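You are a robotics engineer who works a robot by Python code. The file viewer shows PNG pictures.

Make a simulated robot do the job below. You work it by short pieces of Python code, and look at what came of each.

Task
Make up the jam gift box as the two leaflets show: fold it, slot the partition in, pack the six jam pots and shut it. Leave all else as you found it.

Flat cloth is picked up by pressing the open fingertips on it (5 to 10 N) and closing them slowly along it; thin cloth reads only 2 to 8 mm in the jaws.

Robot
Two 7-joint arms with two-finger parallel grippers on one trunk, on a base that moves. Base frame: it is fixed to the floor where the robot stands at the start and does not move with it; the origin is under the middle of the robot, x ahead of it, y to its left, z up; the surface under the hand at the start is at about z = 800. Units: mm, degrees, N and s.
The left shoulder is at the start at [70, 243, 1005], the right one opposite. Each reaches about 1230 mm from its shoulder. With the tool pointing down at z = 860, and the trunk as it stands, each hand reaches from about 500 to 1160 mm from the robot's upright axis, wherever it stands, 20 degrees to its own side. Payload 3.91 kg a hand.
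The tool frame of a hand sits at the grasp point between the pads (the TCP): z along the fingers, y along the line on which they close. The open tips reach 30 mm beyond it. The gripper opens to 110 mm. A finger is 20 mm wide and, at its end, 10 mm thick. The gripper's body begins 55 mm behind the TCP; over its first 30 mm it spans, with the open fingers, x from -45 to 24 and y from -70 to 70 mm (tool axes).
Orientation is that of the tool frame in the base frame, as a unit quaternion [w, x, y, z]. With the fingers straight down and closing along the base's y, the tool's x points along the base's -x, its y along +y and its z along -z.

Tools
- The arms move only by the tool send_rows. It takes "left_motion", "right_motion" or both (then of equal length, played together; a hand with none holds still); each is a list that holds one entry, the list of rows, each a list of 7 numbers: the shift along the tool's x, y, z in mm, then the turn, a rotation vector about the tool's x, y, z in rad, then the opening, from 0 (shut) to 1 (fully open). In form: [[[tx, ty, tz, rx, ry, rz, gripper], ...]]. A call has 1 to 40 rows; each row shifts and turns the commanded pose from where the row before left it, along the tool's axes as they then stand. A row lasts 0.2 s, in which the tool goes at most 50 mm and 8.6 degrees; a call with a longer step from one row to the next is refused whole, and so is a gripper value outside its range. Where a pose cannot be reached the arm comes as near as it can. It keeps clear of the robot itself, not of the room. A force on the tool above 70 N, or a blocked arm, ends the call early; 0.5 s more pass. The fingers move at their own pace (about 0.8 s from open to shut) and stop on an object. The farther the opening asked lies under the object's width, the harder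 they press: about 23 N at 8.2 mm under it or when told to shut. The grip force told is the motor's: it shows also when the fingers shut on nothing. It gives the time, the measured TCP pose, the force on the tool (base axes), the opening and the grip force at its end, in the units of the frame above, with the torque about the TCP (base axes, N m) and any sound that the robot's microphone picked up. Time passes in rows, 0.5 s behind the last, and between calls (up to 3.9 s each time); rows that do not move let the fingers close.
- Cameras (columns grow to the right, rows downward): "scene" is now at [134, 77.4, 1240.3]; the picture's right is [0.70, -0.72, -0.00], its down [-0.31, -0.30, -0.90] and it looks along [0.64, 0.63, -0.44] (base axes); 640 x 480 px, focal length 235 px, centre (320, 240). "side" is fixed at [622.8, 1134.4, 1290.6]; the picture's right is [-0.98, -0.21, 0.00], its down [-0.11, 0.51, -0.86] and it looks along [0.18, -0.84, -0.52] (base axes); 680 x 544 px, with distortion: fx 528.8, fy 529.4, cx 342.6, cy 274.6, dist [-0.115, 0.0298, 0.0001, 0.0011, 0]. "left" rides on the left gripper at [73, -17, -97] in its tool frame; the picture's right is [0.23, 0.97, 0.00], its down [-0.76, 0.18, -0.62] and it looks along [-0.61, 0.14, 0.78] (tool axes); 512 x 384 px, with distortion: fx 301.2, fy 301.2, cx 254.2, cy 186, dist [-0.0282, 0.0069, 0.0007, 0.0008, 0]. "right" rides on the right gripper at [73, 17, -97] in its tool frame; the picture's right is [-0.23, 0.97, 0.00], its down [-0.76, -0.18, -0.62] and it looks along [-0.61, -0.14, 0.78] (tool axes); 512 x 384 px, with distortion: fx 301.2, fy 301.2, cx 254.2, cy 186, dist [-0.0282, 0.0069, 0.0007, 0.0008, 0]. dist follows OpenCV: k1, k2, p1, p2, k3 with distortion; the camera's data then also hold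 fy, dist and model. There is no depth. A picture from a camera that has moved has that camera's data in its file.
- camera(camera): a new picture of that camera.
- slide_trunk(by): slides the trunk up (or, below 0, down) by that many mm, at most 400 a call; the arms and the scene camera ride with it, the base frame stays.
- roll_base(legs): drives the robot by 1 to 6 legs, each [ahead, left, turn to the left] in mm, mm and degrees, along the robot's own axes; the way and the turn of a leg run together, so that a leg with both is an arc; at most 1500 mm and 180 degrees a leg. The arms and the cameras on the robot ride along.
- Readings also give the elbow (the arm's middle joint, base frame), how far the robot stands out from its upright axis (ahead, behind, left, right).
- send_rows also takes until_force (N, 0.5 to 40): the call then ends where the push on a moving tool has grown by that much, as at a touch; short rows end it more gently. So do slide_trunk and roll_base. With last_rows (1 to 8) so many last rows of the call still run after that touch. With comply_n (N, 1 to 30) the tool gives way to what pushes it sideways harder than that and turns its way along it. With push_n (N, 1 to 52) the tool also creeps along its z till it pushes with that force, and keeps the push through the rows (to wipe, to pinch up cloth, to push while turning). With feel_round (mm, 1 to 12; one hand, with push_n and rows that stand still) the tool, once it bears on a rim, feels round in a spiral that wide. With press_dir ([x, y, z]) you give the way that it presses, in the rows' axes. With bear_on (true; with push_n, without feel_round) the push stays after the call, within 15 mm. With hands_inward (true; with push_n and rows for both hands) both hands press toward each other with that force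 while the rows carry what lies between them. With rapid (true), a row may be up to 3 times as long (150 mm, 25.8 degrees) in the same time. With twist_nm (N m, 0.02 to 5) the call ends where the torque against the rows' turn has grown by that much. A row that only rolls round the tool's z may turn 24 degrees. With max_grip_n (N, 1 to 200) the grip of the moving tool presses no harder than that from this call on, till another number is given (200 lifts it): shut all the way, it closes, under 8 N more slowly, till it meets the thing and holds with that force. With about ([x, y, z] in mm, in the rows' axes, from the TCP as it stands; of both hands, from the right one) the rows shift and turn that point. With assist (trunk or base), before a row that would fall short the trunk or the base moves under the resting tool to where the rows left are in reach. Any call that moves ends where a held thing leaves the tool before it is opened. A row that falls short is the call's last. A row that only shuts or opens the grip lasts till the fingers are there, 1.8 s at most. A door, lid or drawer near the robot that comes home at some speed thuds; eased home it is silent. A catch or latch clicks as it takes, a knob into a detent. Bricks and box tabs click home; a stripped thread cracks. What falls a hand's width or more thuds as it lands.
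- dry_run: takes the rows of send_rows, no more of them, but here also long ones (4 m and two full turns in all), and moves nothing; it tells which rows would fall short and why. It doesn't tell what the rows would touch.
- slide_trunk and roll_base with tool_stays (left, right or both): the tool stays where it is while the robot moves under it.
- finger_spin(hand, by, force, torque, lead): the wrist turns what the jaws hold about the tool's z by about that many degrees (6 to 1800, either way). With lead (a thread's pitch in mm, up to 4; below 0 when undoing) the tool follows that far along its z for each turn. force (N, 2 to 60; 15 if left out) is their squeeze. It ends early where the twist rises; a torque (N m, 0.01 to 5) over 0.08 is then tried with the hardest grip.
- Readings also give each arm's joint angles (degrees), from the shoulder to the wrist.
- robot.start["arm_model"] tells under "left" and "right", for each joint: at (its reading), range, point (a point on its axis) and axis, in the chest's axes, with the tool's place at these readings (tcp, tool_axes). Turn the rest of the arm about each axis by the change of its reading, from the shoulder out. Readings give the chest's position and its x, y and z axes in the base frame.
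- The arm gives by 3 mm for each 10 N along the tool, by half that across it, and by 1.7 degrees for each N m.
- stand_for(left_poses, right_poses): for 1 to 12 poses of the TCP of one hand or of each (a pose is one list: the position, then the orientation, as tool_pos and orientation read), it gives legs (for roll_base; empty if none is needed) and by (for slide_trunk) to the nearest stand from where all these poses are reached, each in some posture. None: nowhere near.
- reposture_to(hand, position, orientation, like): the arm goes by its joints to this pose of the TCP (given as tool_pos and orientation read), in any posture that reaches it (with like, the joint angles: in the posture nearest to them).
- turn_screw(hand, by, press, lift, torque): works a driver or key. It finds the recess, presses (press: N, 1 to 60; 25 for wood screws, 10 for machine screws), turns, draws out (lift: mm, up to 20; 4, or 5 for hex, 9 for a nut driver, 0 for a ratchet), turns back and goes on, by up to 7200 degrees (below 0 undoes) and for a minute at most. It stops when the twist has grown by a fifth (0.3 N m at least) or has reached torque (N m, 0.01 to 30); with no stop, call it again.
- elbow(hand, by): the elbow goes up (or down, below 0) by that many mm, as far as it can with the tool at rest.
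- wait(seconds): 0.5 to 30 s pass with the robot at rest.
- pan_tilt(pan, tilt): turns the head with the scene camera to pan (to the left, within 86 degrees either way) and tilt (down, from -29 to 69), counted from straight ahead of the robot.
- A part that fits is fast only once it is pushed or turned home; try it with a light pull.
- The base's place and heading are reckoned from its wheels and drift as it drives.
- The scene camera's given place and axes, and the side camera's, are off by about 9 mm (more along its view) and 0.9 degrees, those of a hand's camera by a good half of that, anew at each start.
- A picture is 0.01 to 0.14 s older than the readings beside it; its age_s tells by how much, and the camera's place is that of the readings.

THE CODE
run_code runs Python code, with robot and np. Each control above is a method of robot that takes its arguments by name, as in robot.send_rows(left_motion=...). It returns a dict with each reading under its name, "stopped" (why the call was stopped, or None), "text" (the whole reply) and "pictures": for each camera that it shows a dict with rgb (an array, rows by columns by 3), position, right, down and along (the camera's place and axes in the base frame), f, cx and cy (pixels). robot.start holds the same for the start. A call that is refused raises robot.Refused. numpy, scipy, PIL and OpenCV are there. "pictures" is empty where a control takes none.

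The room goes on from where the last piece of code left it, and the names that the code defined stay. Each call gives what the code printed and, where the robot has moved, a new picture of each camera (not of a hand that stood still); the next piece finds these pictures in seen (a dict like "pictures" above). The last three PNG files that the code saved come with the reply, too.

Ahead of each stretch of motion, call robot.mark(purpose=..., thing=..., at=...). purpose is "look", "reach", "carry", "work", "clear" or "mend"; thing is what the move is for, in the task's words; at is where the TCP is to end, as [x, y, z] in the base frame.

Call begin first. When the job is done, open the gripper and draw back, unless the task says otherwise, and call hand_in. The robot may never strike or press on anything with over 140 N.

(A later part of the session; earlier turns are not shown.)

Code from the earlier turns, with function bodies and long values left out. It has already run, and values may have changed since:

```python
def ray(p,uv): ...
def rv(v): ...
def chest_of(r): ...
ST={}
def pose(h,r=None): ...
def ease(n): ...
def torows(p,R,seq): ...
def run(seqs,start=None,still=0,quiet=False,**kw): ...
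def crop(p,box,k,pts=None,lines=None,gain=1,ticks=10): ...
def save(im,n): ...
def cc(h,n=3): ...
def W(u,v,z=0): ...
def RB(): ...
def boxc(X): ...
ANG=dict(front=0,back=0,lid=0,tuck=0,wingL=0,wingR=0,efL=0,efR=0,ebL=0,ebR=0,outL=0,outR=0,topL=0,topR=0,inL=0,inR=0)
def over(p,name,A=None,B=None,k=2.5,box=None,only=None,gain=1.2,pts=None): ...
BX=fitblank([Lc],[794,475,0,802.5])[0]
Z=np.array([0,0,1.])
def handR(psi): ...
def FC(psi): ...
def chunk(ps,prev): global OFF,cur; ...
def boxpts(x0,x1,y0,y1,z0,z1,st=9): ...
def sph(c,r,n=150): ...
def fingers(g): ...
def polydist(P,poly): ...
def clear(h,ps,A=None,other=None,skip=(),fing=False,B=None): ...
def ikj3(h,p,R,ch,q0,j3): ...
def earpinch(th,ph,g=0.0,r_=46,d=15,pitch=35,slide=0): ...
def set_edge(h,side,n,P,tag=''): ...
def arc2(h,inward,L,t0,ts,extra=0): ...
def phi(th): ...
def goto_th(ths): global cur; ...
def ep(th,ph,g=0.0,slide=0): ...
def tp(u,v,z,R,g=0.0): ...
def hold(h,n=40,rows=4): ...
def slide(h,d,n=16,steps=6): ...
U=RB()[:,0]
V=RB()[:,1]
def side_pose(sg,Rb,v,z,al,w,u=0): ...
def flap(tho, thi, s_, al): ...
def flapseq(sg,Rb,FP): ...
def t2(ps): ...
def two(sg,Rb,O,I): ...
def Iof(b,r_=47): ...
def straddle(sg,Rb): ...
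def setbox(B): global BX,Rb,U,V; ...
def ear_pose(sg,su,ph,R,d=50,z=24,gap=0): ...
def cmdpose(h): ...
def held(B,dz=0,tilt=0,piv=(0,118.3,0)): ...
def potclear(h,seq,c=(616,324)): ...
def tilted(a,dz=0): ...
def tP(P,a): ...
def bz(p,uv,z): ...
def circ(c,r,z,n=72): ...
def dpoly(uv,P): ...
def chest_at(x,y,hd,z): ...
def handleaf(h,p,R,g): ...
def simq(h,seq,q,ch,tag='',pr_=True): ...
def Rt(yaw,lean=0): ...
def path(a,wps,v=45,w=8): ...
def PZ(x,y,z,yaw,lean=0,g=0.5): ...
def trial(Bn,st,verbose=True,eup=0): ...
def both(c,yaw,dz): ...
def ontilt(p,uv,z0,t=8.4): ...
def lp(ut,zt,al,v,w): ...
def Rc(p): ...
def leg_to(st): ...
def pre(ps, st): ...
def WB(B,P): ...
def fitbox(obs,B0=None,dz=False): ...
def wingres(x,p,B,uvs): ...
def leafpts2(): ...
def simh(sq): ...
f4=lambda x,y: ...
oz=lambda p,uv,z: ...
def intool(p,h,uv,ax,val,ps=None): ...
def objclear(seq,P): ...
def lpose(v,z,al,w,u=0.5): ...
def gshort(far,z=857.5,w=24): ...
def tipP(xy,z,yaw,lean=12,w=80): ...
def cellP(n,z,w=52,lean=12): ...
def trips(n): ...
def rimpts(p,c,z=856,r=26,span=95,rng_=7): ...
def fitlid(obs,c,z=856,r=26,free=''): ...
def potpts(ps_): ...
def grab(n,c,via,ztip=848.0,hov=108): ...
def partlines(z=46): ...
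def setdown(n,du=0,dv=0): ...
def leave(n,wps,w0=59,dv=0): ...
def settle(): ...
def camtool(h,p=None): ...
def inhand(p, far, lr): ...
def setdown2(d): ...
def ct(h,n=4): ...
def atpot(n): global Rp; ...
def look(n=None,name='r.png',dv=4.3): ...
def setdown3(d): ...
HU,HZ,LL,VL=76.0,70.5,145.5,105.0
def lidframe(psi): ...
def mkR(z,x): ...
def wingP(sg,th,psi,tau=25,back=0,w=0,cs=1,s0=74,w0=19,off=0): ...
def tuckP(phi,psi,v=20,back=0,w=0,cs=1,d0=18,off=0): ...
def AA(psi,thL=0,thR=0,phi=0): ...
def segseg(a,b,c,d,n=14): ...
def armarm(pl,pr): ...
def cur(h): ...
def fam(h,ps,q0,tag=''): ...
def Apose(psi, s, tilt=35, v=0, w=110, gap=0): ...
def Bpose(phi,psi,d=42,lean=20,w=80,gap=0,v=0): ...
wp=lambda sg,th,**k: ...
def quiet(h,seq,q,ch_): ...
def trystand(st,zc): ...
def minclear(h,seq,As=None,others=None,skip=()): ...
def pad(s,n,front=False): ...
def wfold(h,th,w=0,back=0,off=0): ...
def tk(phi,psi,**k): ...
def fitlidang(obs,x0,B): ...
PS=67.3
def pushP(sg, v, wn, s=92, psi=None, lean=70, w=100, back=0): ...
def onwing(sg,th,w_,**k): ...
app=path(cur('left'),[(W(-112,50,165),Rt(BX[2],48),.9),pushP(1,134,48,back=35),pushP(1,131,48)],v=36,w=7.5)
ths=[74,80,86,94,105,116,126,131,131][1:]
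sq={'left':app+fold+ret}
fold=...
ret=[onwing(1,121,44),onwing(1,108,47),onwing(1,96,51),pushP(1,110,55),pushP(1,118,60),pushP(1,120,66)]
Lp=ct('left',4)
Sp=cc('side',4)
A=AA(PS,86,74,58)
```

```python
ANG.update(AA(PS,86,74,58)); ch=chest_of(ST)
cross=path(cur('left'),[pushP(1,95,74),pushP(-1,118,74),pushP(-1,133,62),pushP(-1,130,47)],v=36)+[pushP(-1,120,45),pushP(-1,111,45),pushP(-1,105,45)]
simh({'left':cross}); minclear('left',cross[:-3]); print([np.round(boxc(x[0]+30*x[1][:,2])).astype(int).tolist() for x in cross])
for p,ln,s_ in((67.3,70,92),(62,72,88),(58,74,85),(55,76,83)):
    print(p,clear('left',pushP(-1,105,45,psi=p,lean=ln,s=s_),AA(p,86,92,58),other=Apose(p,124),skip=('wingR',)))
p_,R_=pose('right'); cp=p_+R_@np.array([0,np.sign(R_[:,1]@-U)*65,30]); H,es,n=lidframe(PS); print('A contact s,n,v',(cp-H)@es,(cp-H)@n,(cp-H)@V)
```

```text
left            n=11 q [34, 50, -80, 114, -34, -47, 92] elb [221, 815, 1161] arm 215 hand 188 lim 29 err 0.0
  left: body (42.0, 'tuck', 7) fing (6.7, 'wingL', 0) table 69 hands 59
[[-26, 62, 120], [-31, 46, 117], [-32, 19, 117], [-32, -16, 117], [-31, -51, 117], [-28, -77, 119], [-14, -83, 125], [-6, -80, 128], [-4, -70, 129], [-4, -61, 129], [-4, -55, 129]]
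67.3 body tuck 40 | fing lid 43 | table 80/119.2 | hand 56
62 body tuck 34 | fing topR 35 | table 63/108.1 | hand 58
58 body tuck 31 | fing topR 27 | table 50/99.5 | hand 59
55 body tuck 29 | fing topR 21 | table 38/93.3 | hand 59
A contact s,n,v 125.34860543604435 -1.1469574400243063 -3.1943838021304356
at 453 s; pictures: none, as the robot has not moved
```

```python
robot.mark(purpose='mend',thing="lid's right wing",at=[float(x) for x in cross[-1][0]])
r=run({'left':cross},quiet=True); print('miss',pose('left')[0]-cross[-1][0],ST['left_ft_force'],r['stopped'])
Lp=ct('left',3); over(Lp,'l.png',A=AA(PS,86,92,58),k=2.2,gain=1.6)
```

```text
miss [-0.5  0.9 -0.2] [0.3, -1.1, -0.5] None
at 456 s; pictures: scene, left, side, l.png
```

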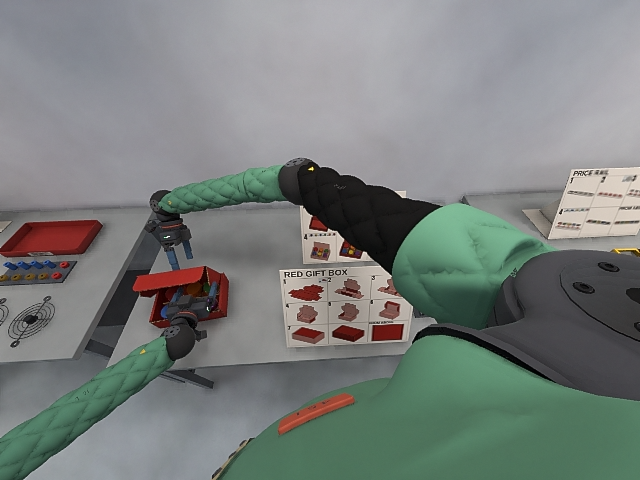

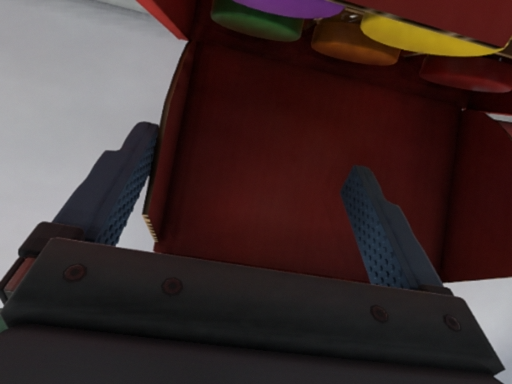

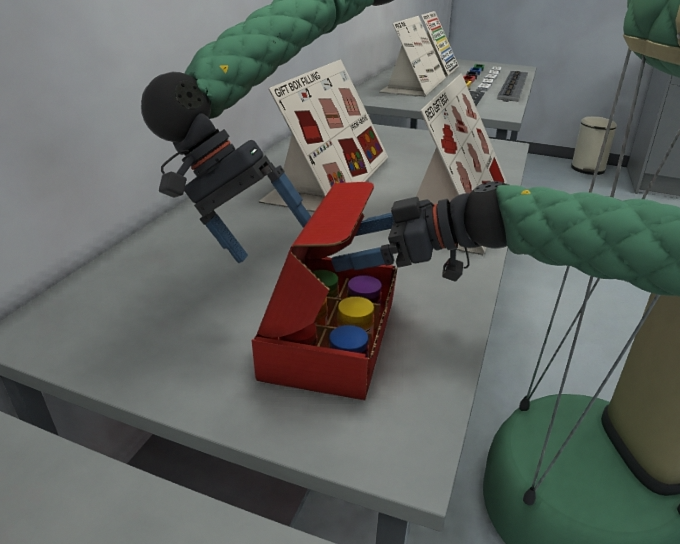

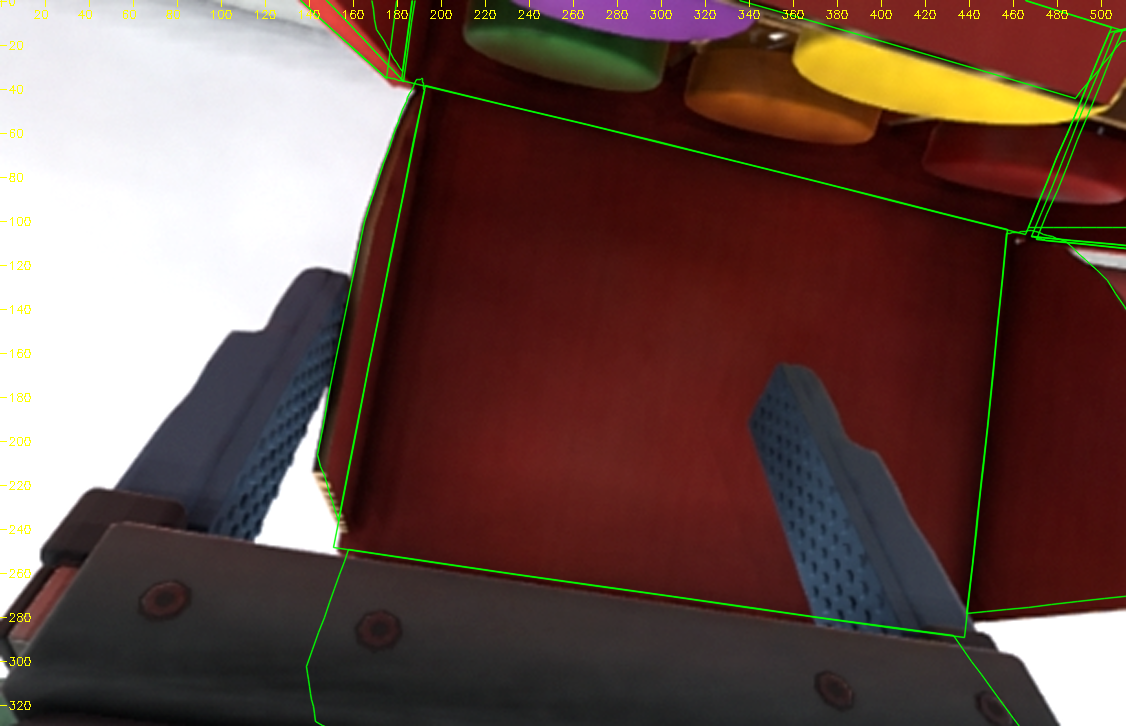

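```python
e=ease(5); ps_=[PS-(PS-56)*x for x in e]
sq={'right':[Apose(p,125-4*x,v=-3) for p,x in zip(ps_,e)],'left':[pushP(-1,105,45,psi=p,lean=70+2*x,s=92-4*x) for p,x in zip(ps_,e)]}
print(clear('left',sq['left'][-1],AA(56,86,92,58),other=sq['right'][-1],skip=('wingR',)))
robot.mark(purpose='work',thing='shut the box lid',at=[float(x) for x in sq['right'][-1][0]])
r=run(sq,until_force=7)
Lp=ct('left',3); Sp=cc('side',4); A=AA(56,86,92,58)
over(Lp,'l.png',A=A,k=2.2,gain=1.8); over(Sp,'s.png',A=A,k=4,box=(220,170,440,410),gain=1.4)
```

```text
body tuck 25 | fing topR 27 | table 55/99.3 | hand 55
t 457.9 stopped: None
  left p [717.1, 466.6, 916.6] z [0.95, -0.018, -0.313] y [0.018, 1.0, -0.004] F [1.2, -0.7, -0.2] M [-0.05, -0.01, -0.05] open 100.5 g 0.8
     q [31.6, 49.3, -79.8, 112.9, -39.8, -46.1, 95.9] elb [205.6, 808.3, 1153.3] leafclear 235
  right p [836.6, 519.2, 960.7] z [-0.578, 0.008, -0.816] y [0.816, -0.012, -0.578] F [0.3, -0.4, 3.6] M [-0.01, 0.21, 0.02] open 110.0 g 0.0
     q [70.5, 4.4, -97.5, 56.2, -68.2, 83.8, -23.4] elb [767.1, 67.7, 1287.1] leafclear 169
  >> left joints allow a turn about the tool's z of: [310.0, -210.0]
  >> right joints allow a turn about the tool's z of: [210.0, -150.0]
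   miss right [-2.4  2.2  1.8] 0.31
   miss left [ 1.1 -0.4 -1.5] 0.36
at 458 s; pictures: scene, right, left, side, l.png, s.png
```

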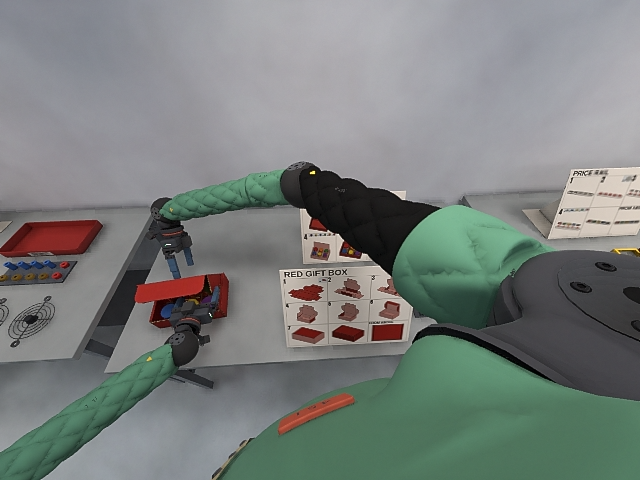

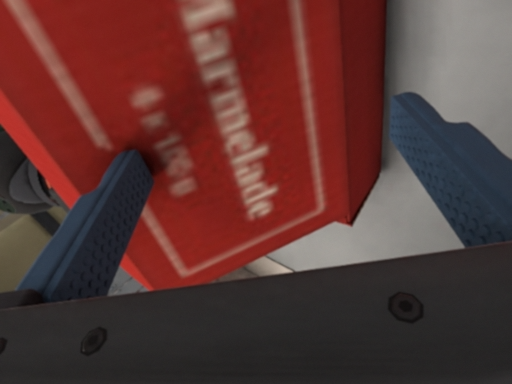

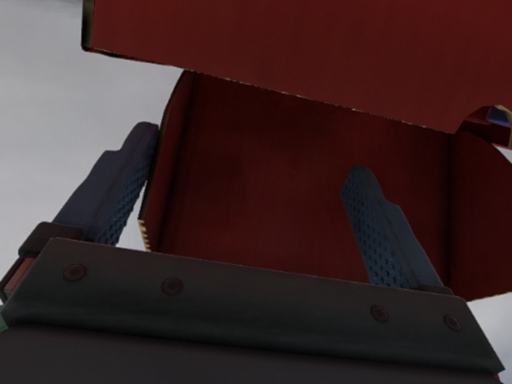

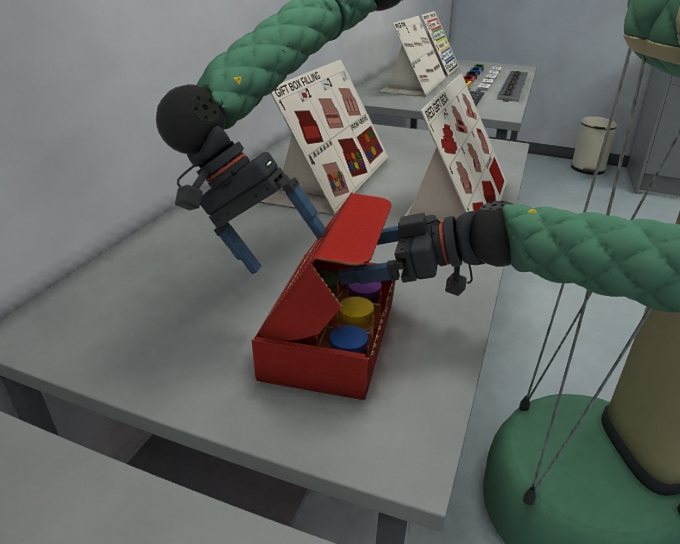

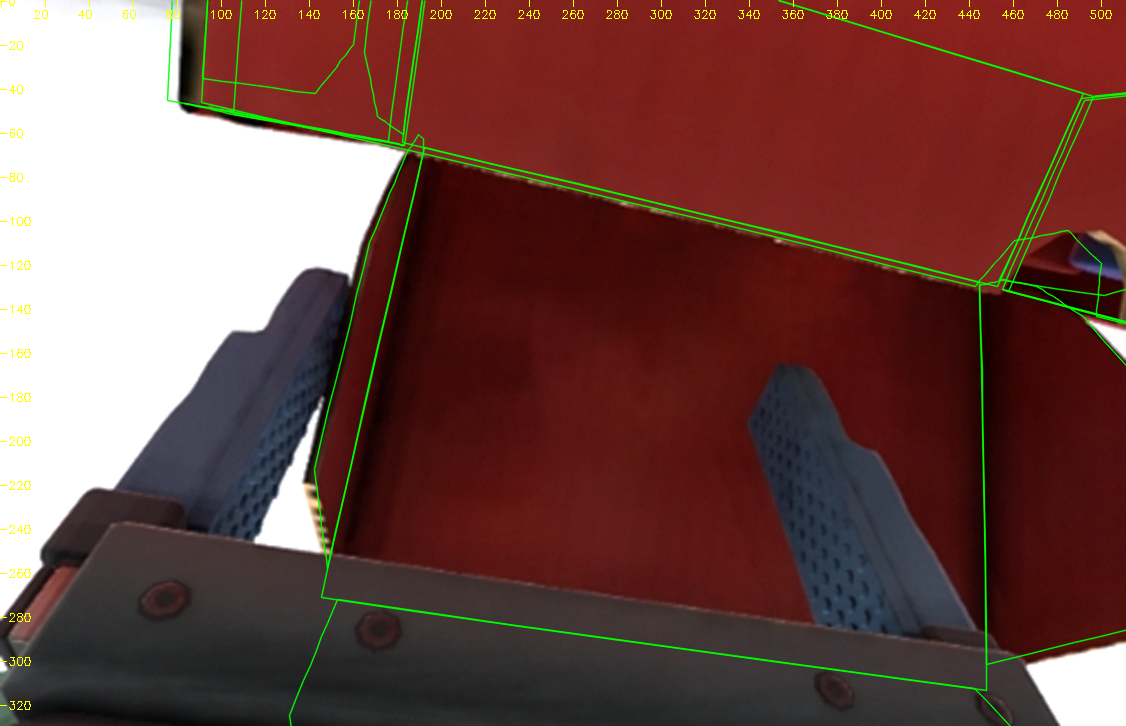

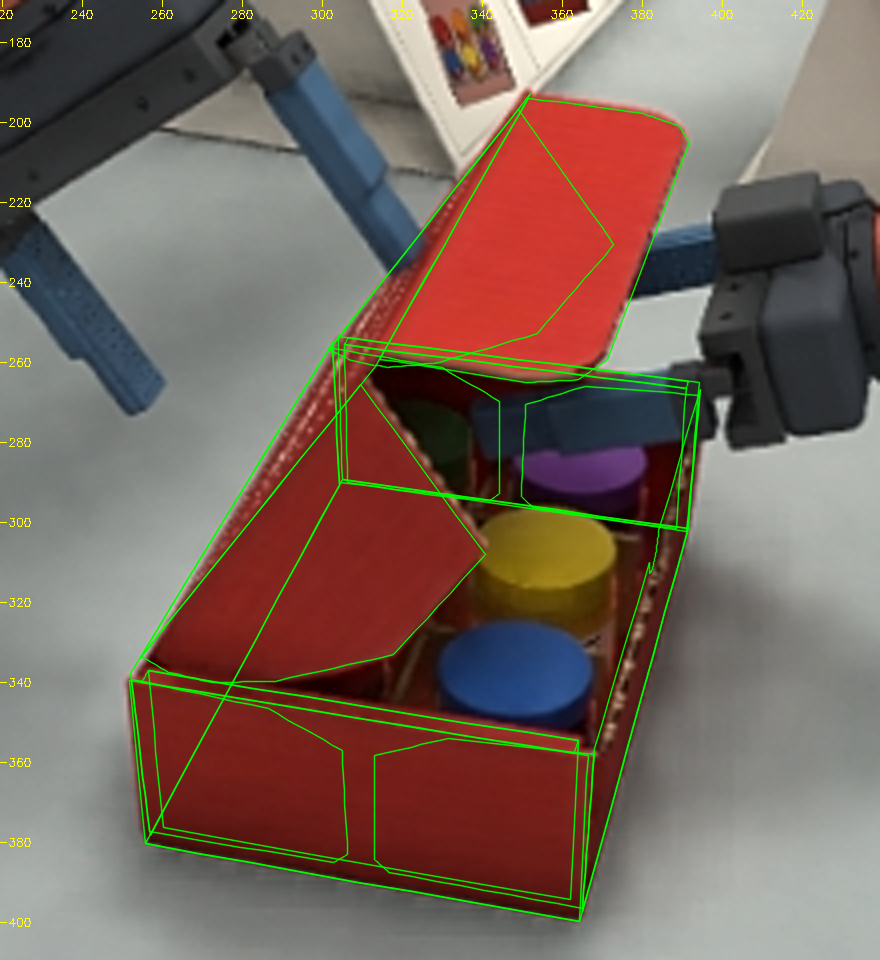

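```python
PS=56.3; ANG.update(AA(PS,87,87,58)); ch=chest_of(ST)
sl=path(cur('left'),[pushP(-1,109,45,psi=56,lean=72,s=88,back=22),pushP(-1,104,45,psi=56,lean=68,s=88,back=80),(W(-150,-18,165),Rt(BX[2],42),.8),Bpose(58,30,gap=42,w=84)],v=40,w=7.8)
simh({'left':sl}); minclear('left',sl[2:]); print([clear('left',sl[-1],AA(p,87,87,58),other=Apose(p,115)) for p in (50,44,38,30)])
e=ease(7); sr=[Apose(56-26*x,121-8.5*x,v=-1) for x in e]; simh({'right':sr}); print(clear('right',sr[-1],AA(30,87,87,58),other=sl[-1],skip=('lid',)))
```

```text
left            n=12 q [56, 59, -89, 125, 42, -65, 56] elb [239, 879, 1296] arm 238 hand 209 lim 16 err 0.0
  left: body (66.0, 'tuck', 0) fing (18.7, 'wingR', 0) table 79 hands 76
['body tuck 84 | fing tuck 28 | table 230/155.1 | hand 115', 'body tuck 95 | fing tuck 17 | table 230/155.1 | hand 107', 'body tuck 109 | fing tuck 24 | table 230/155.1 | hand 101', 'body tuck 124 | fing tuck 42 | table 230/155.1 | hand 96']
 right            n=7 q [67, 3, -99, 54, -69, 81, -24] elb [754, 82, 1256] arm 133 hand 329 lim 26 err 0.0
body back 75 | fing back 1 | table 121/53.5 | hand 98
at 458 s; pictures: none, as the robot has not moved
```

```python
robot.mark(purpose='reach',thing="lid's front tuck flap",at=[float(x) for x in sl[-1][0]])
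r=run({'left':sl},quiet=True); print('miss',pose('left')[0]-sl[-1][0],r['stopped'])
robot.mark(purpose='work',thing='shut the box lid',at=[float(x) for x in sr[-1][0]])
r=run({'right':sr},until_force=8)
Lp=ct('left',4); Rp=ct('right',4); Sp=cc('side',4); A=AA(30,87,87,58)
over(Lp,'l.png',A=A,k=2.2,gain=1.4); over(Rp,'r.png',A=A,k=2.2,gain=1.3); over(Sp,'s.png',A=A,k=4,box=(220,190,450,410),gain=1.4)
```

```text
miss [-1.2  0.1  0.4] None
t 463.4 stopped: None
  left p [630.9, 523.4, 986.9] z [0.347, -0.007, -0.938] y [0.016, 1.0, -0.001] F [0.0, 0.3, 0.0] M [-0.02, 0.0, -0.01] open 84.5 g 0.0
     q [55.4, 59.2, -88.9, 125.9, 40.7, -65.6, 56.4] elb [230.4, 877.7, 1297.0] leafclear 322
  right p [806.1, 520.3, 915.2] z [-0.575, 0.008, -0.818] y [0.818, -0.015, -0.575] F [0.0, 0.1, 1.1] M [-0.02, 0.11, -0.05] open 110.1 g 0.0
     q [67.7, 3.8, -98.7, 56.7, -69.9, 80.7, -22.7] elb [752.8, 71.9, 1260.3] leafclear 137
  >> right joints allow a turn about the tool's z of: [200.0, -150.0]
   miss right [-2.7  0.8 -0.1] 0.17
at 463 s; pictures: scene, right, left, side, l.png, r.png, s.png
```

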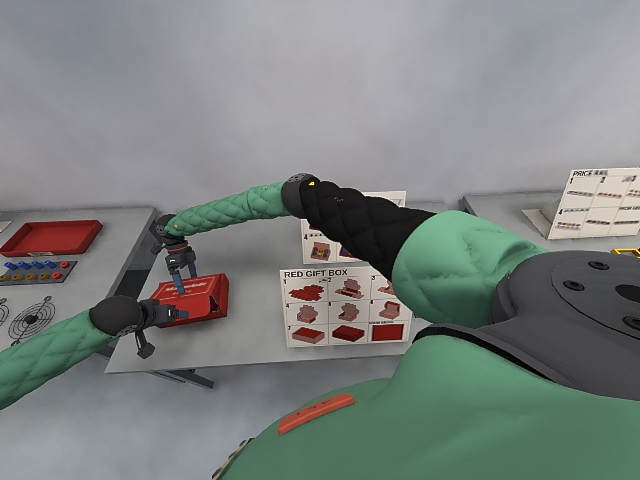

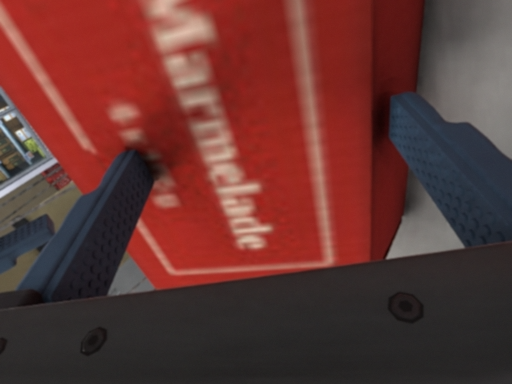

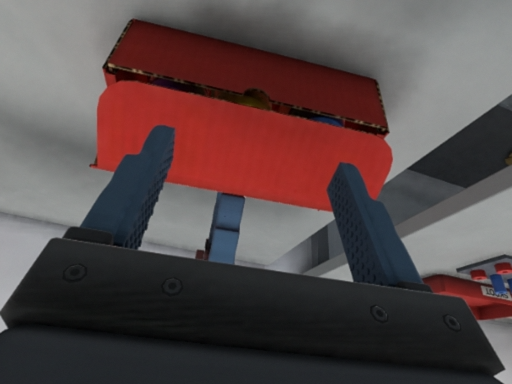

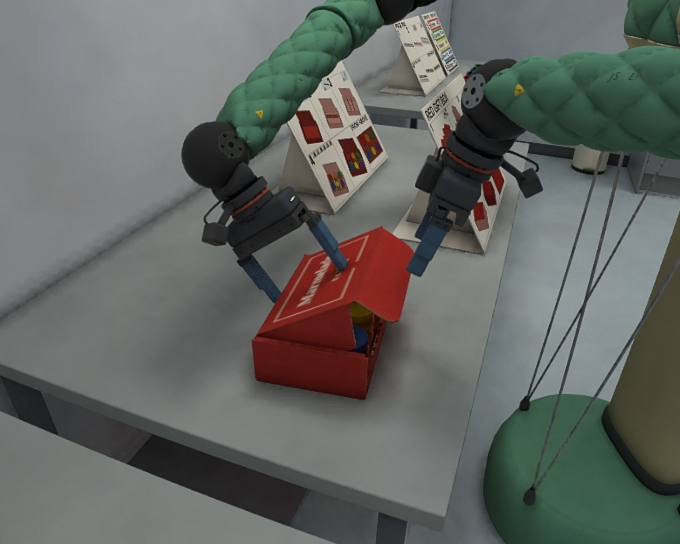

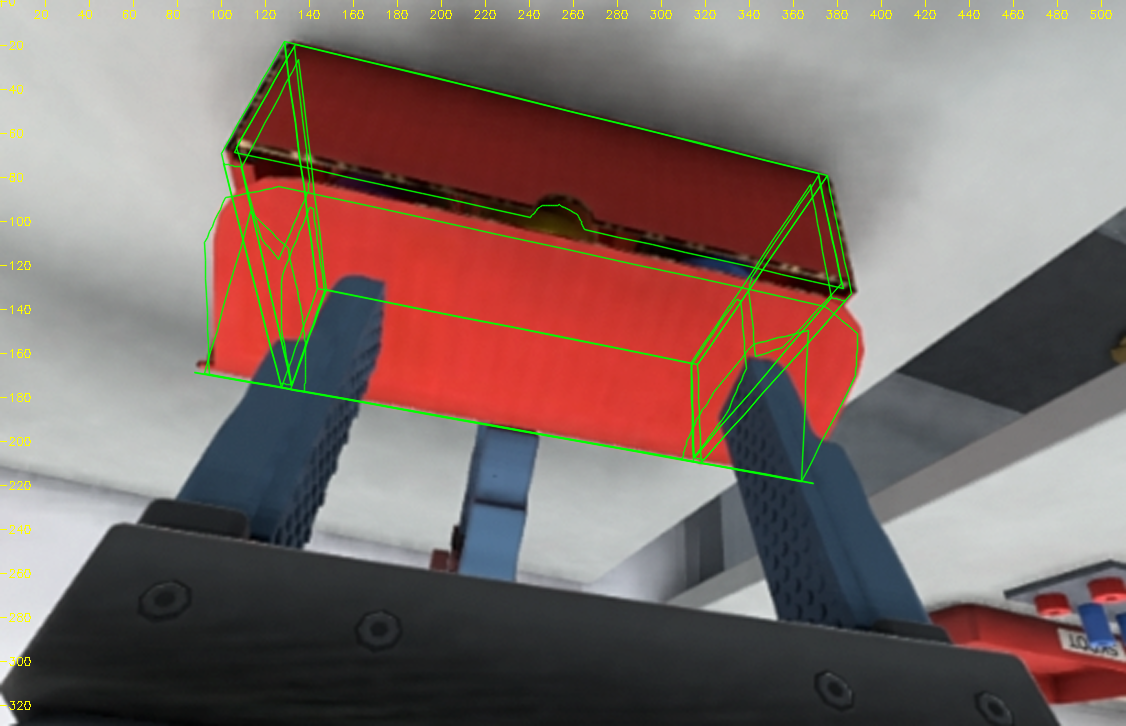

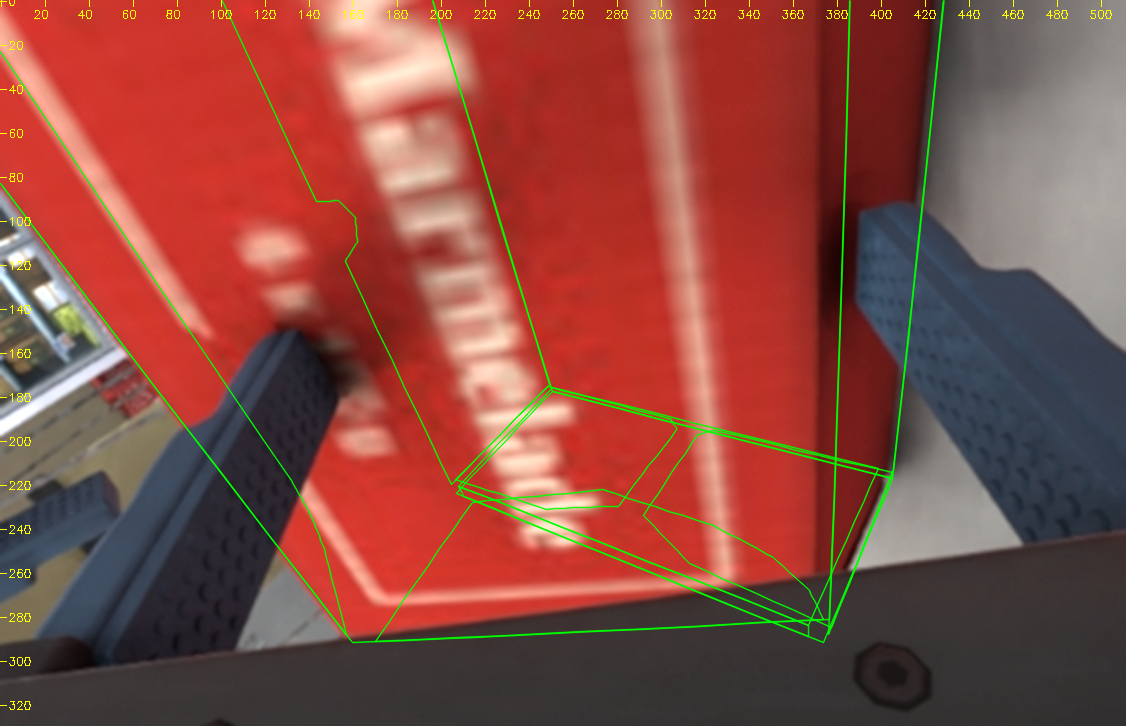

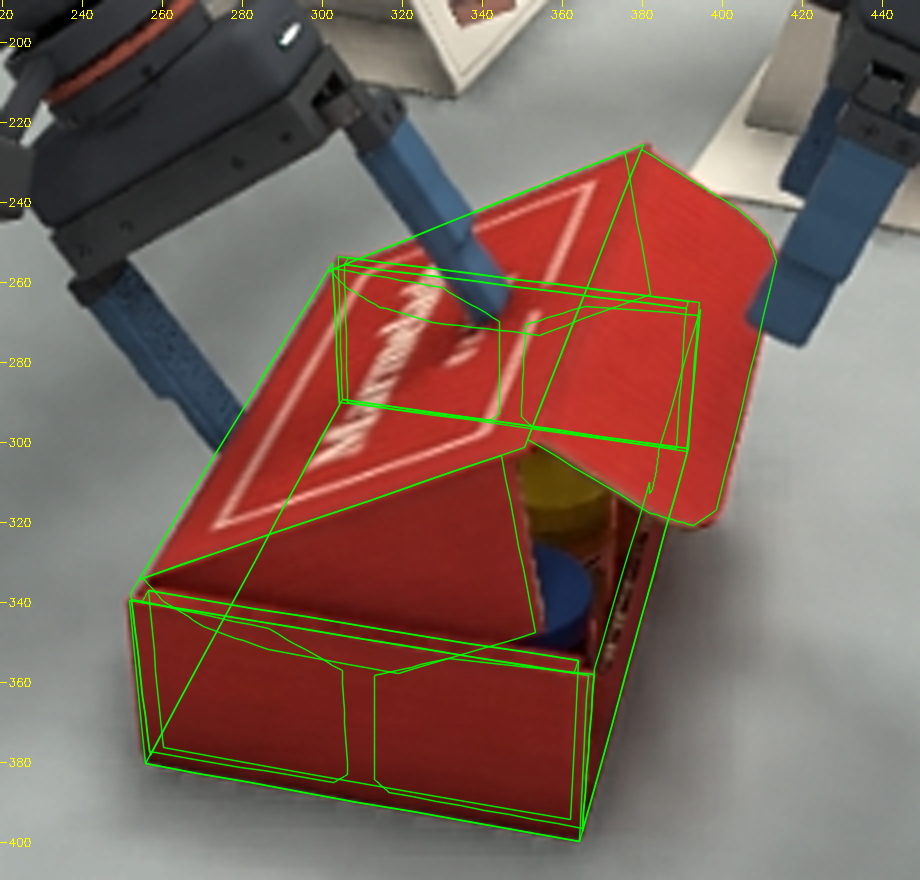

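```python
PS=30; ANG.update(AA(30,87,87,58)); ANG['front']=87.5; ch=chest_of(ST)
sl=[Bpose(58,30,d=47,gap=30,w=84),Bpose(58,30,d=50,gap=12,w=84),Bpose(60,30,d=52,gap=0,w=84)]+[Bpose(a,30,d=d_,w=84) for a,d_ in ((68,51),(77,49),(86,47),(94,45),(101,43.5),(105,42.5),(107,42))]
simh({'left':sl}); print(clear('left',sl[-1],AA(30,87,87,107),skip=('tuck',)))
robot.mark(purpose='work',thing='tuck the front flap in',at=[float(x) for x in sl[-1][0]])
r=run({'left':sl})
Lp=ct('left',4); Sp=cc('side',6); A=AA(30,87,87,105)
over(Lp,'l.png',A=A,k=2.2,gain=1.4); over(Sp,'s.png',A=A,k=4,box=(220,190,450,410),gain=1.4); save(crop(Sp,(335,270,405,375),9,gain=2,ticks=5),'a.png')
```

```text
left            n=10 q [54, 53, -90, 115, 40, -61, 54] elb [276, 858, 1263] arm 299 hand 270 lim 20 err 0.0
body lid 50 | fing lid 21 | table 171/95.8 | hand 53
t 465.9 stopped: None
  left p [679.1, 522.0, 928.3] z [0.341, -0.005, -0.94] y [0.018, 1.0, 0.001] F [-3.5, -0.4, 1.7] M [0.01, 0.13, 0.01] open 84.5 g 0.1
     q [54.9, 53.7, -90.8, 116.6, 39.9, -61.7, 55.1] elb [272.9, 855.8, 1271.1] leafclear 296
  right p [806.3, 520.3, 915.5] z [-0.571, 0.007, -0.821] y [0.821, -0.017, -0.571] F [1.0, -0.3, 1.0] M [-0.01, 0.09, 0.03] open 110.1 g 0.0
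     q [67.8, 3.9, -98.7, 56.9, -70.0, 80.7, -22.5] elb [752.9, 73.9, 1263.1] leafclear 137
  >> left joints allow a turn about the tool's z of: [260.0, -190.0]
   miss left [ 0.7 -0.6  0.9] 0.17
at 466 s; pictures: scene, left, side, l.png, s.png, a.png
```

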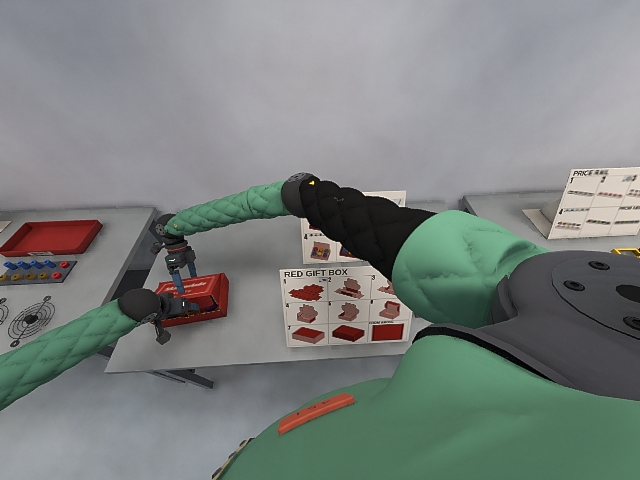

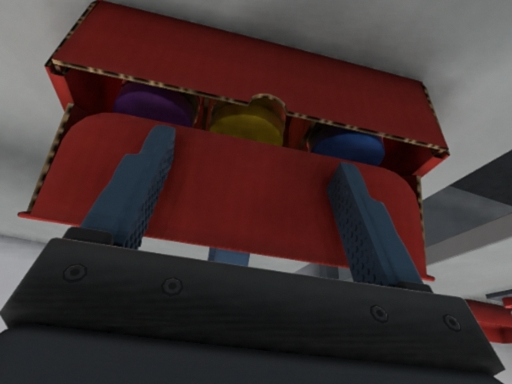

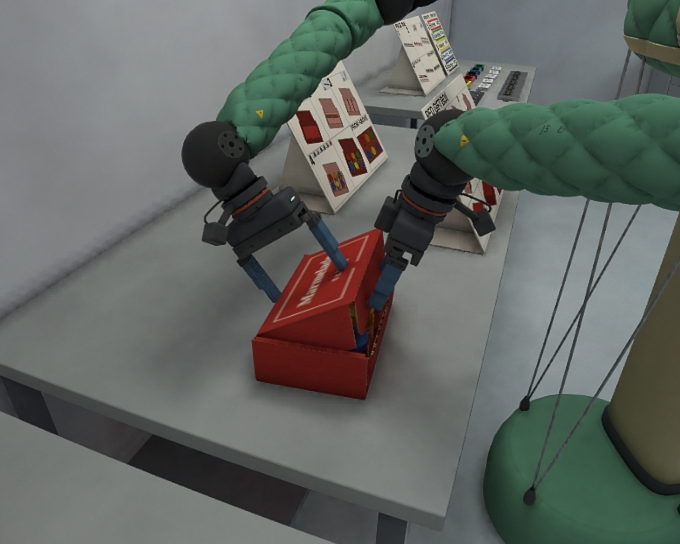

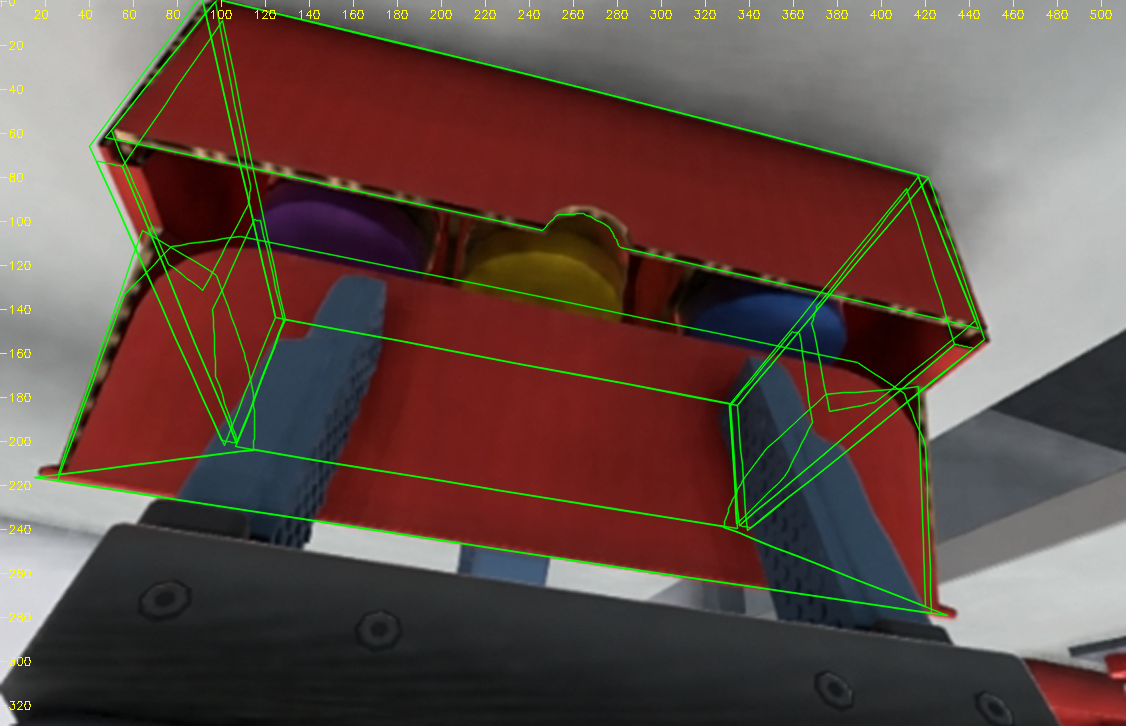

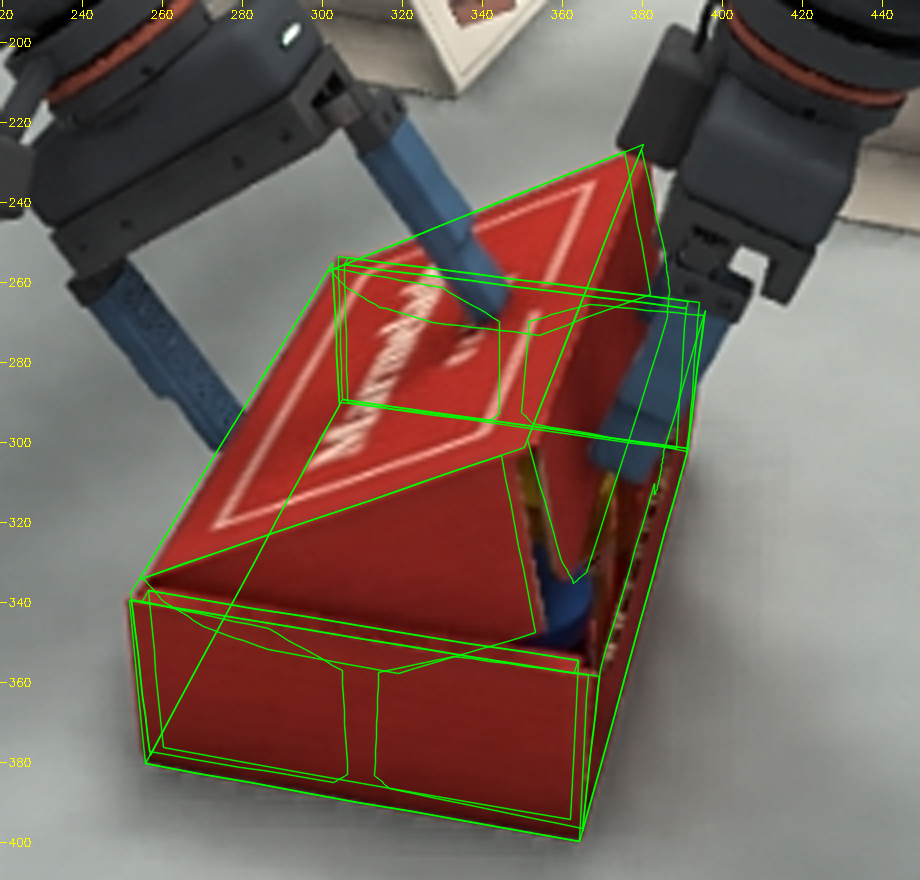

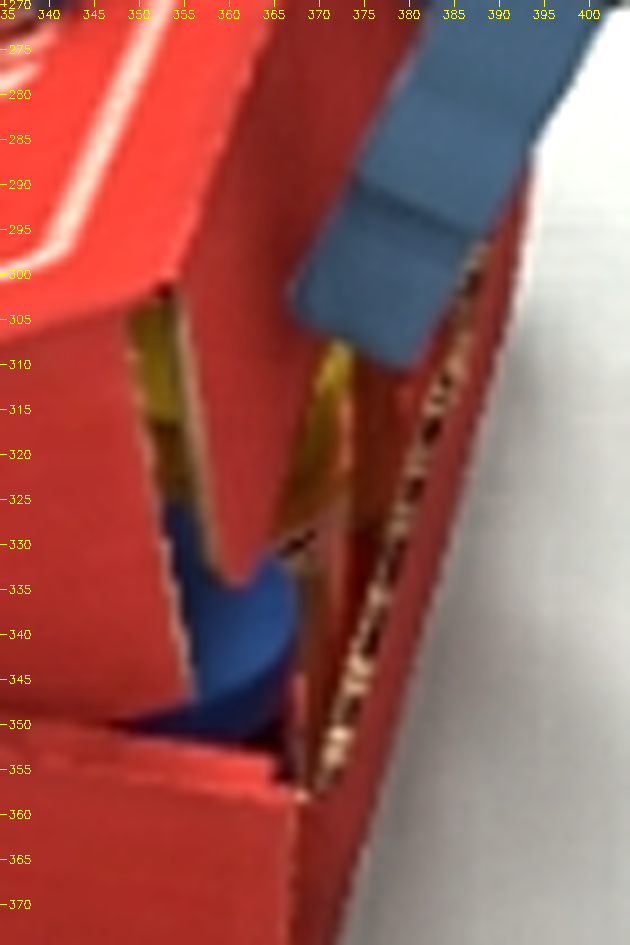

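```python
def uzline(obs):
    A_=[];b_=[]
    for p,uv in obs:
        d=ray(p,uv)[0]; o=boxc(np.array(p['position'])); dd=np.array([d@U,d@Z]); nn=np.array([-dd[1],dd[0]]); nn/=np.linalg.norm(nn); A_.append(nn); b_.append(nn@np.array([o[0],o[2]]))
    return np.round(np.linalg.lstsq(np.array(A_),np.array(b_),rcond=None)[0],1)
print('tip',uzline([(Lp,(200,128.5)),(Lp,(300,148.5)),(Sp,(366,326)),(Sp,(368.5,312))]))
print('wall top mid',uzline([(Lp,(200,91.5)),(Lp,(300,114.5)),(Sp,(374.5,341)),(Sp,(381,315))]))
print('crease',uzline([(Lp,(200,248)),(Lp,(300,261.5)),(Sp,(355.5,297)),(Sp,(362,277))]))
print('pot front',bz(Lp,(245,112.5),59),bz(Lp,(158,87),59),bz(Lp,(352,133),59))
p_,R_=pose('left'); print('finger corner',boxc(p_+R_@np.array([-10,0,30])))
```

```text
tip [-62.   80.4]
wall top mid [-76.6  67.9]
crease [-54.  145.6]
pot front [-60.2  -8.4  59. ] [-65.6 -60.8  59. ] [-62.5  61.1  59. ]
finger corner [-60.3  -0.6 103.5]
at 466 s; pictures: none, as the robot has not moved
```

```python
A0=pose('right'); Hh=W(HU,0,HZ)
def Arot(dpsi,lift=0):
    Q=rv(-V*np.radians(dpsi)); R=Q@A0[1]; return (Hh+Q@(A0[0]-Hh)-lift*R[:,2],R,1.0)
tst=Arot(30); print('front tip at 0:',boxc(tst[0]+tst[1]@np.array([0,np.sign(tst[1][:,1]@-U)*60,30])))
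steps=[(29,105.5,41.5),(27.5,103.7,40.5),(25.5,101.5,39.5),(23.5,99.3,38.5),(21.5,97,37.5),(20,95,37)]
sq={'right':[Arot(30-p) for p,a,d_ in steps],'left':[Bpose(a,p,d=d_,w=84) for p,a,d_ in steps]}
print(clear('left',sq['left'][-1],AA(20,87,87,97),other=sq['right'][-1],skip=('tuck',)))
robot.mark(purpose='work',thing='tuck the front flap in',at=[float(x) for x in sq['left'][-1][0]])
r=run(sq,until_force=7)
Lp=ct('left',4); Sp=cc('side',6); A=AA(20,87,87,98)
save(crop(Lp,(0,0,512,300),2.2,gain=1.6,ticks=20),'l.png'); over(Sp,'s.png',A=A,k=4,box=(220,190,450,410),gain=1.4); save(crop(Sp,(335,270,405,375),9,gain=2,ticks=5),'a.png')
```

```text
front tip at 0: [-33.7  -0.1  70.3]
body lid 55 | fing front 10 | table 153/78.1 | hand 55
t 467.5 stopped: None
  left p [666.8, 522.8, 908.6] z [0.341, -0.006, -0.94] y [0.013, 1.0, -0.002] F [-2.3, -0.4, 0.0] M [-0.02, 0.05, -0.11] open 84.5 g 0.1
     q [53.1, 53.9, -91.0, 116.1, 38.1, -60.6, 55.8] elb [261.1, 856.4, 1261.4] leafclear 296
  right p [800.0, 518.8, 910.0] z [-0.421, 0.012, -0.907] y [0.907, -0.022, -0.421] F [1.1, 1.6, 1.4] M [0.01, 0.1, -0.07] open 110.1 g 0.1
     q [69.9, 5.3, -102.2, 63.8, -77.3, 73.7, -15.8] elb [765.0, 59.5, 1275.3] leafclear 145
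  >> left joints allow a turn about the tool's z of: [260.0, -190.0]
  >> right joints allow a turn about the tool's z of: [190.0, -150.0]
   miss right [ 1.1 -1.6  0.2] 0.49
   miss left [-0.8  0.1 -1.1] 0.23
at 468 s; pictures: scene, right, left, side, l.png, s.png, a.png
```

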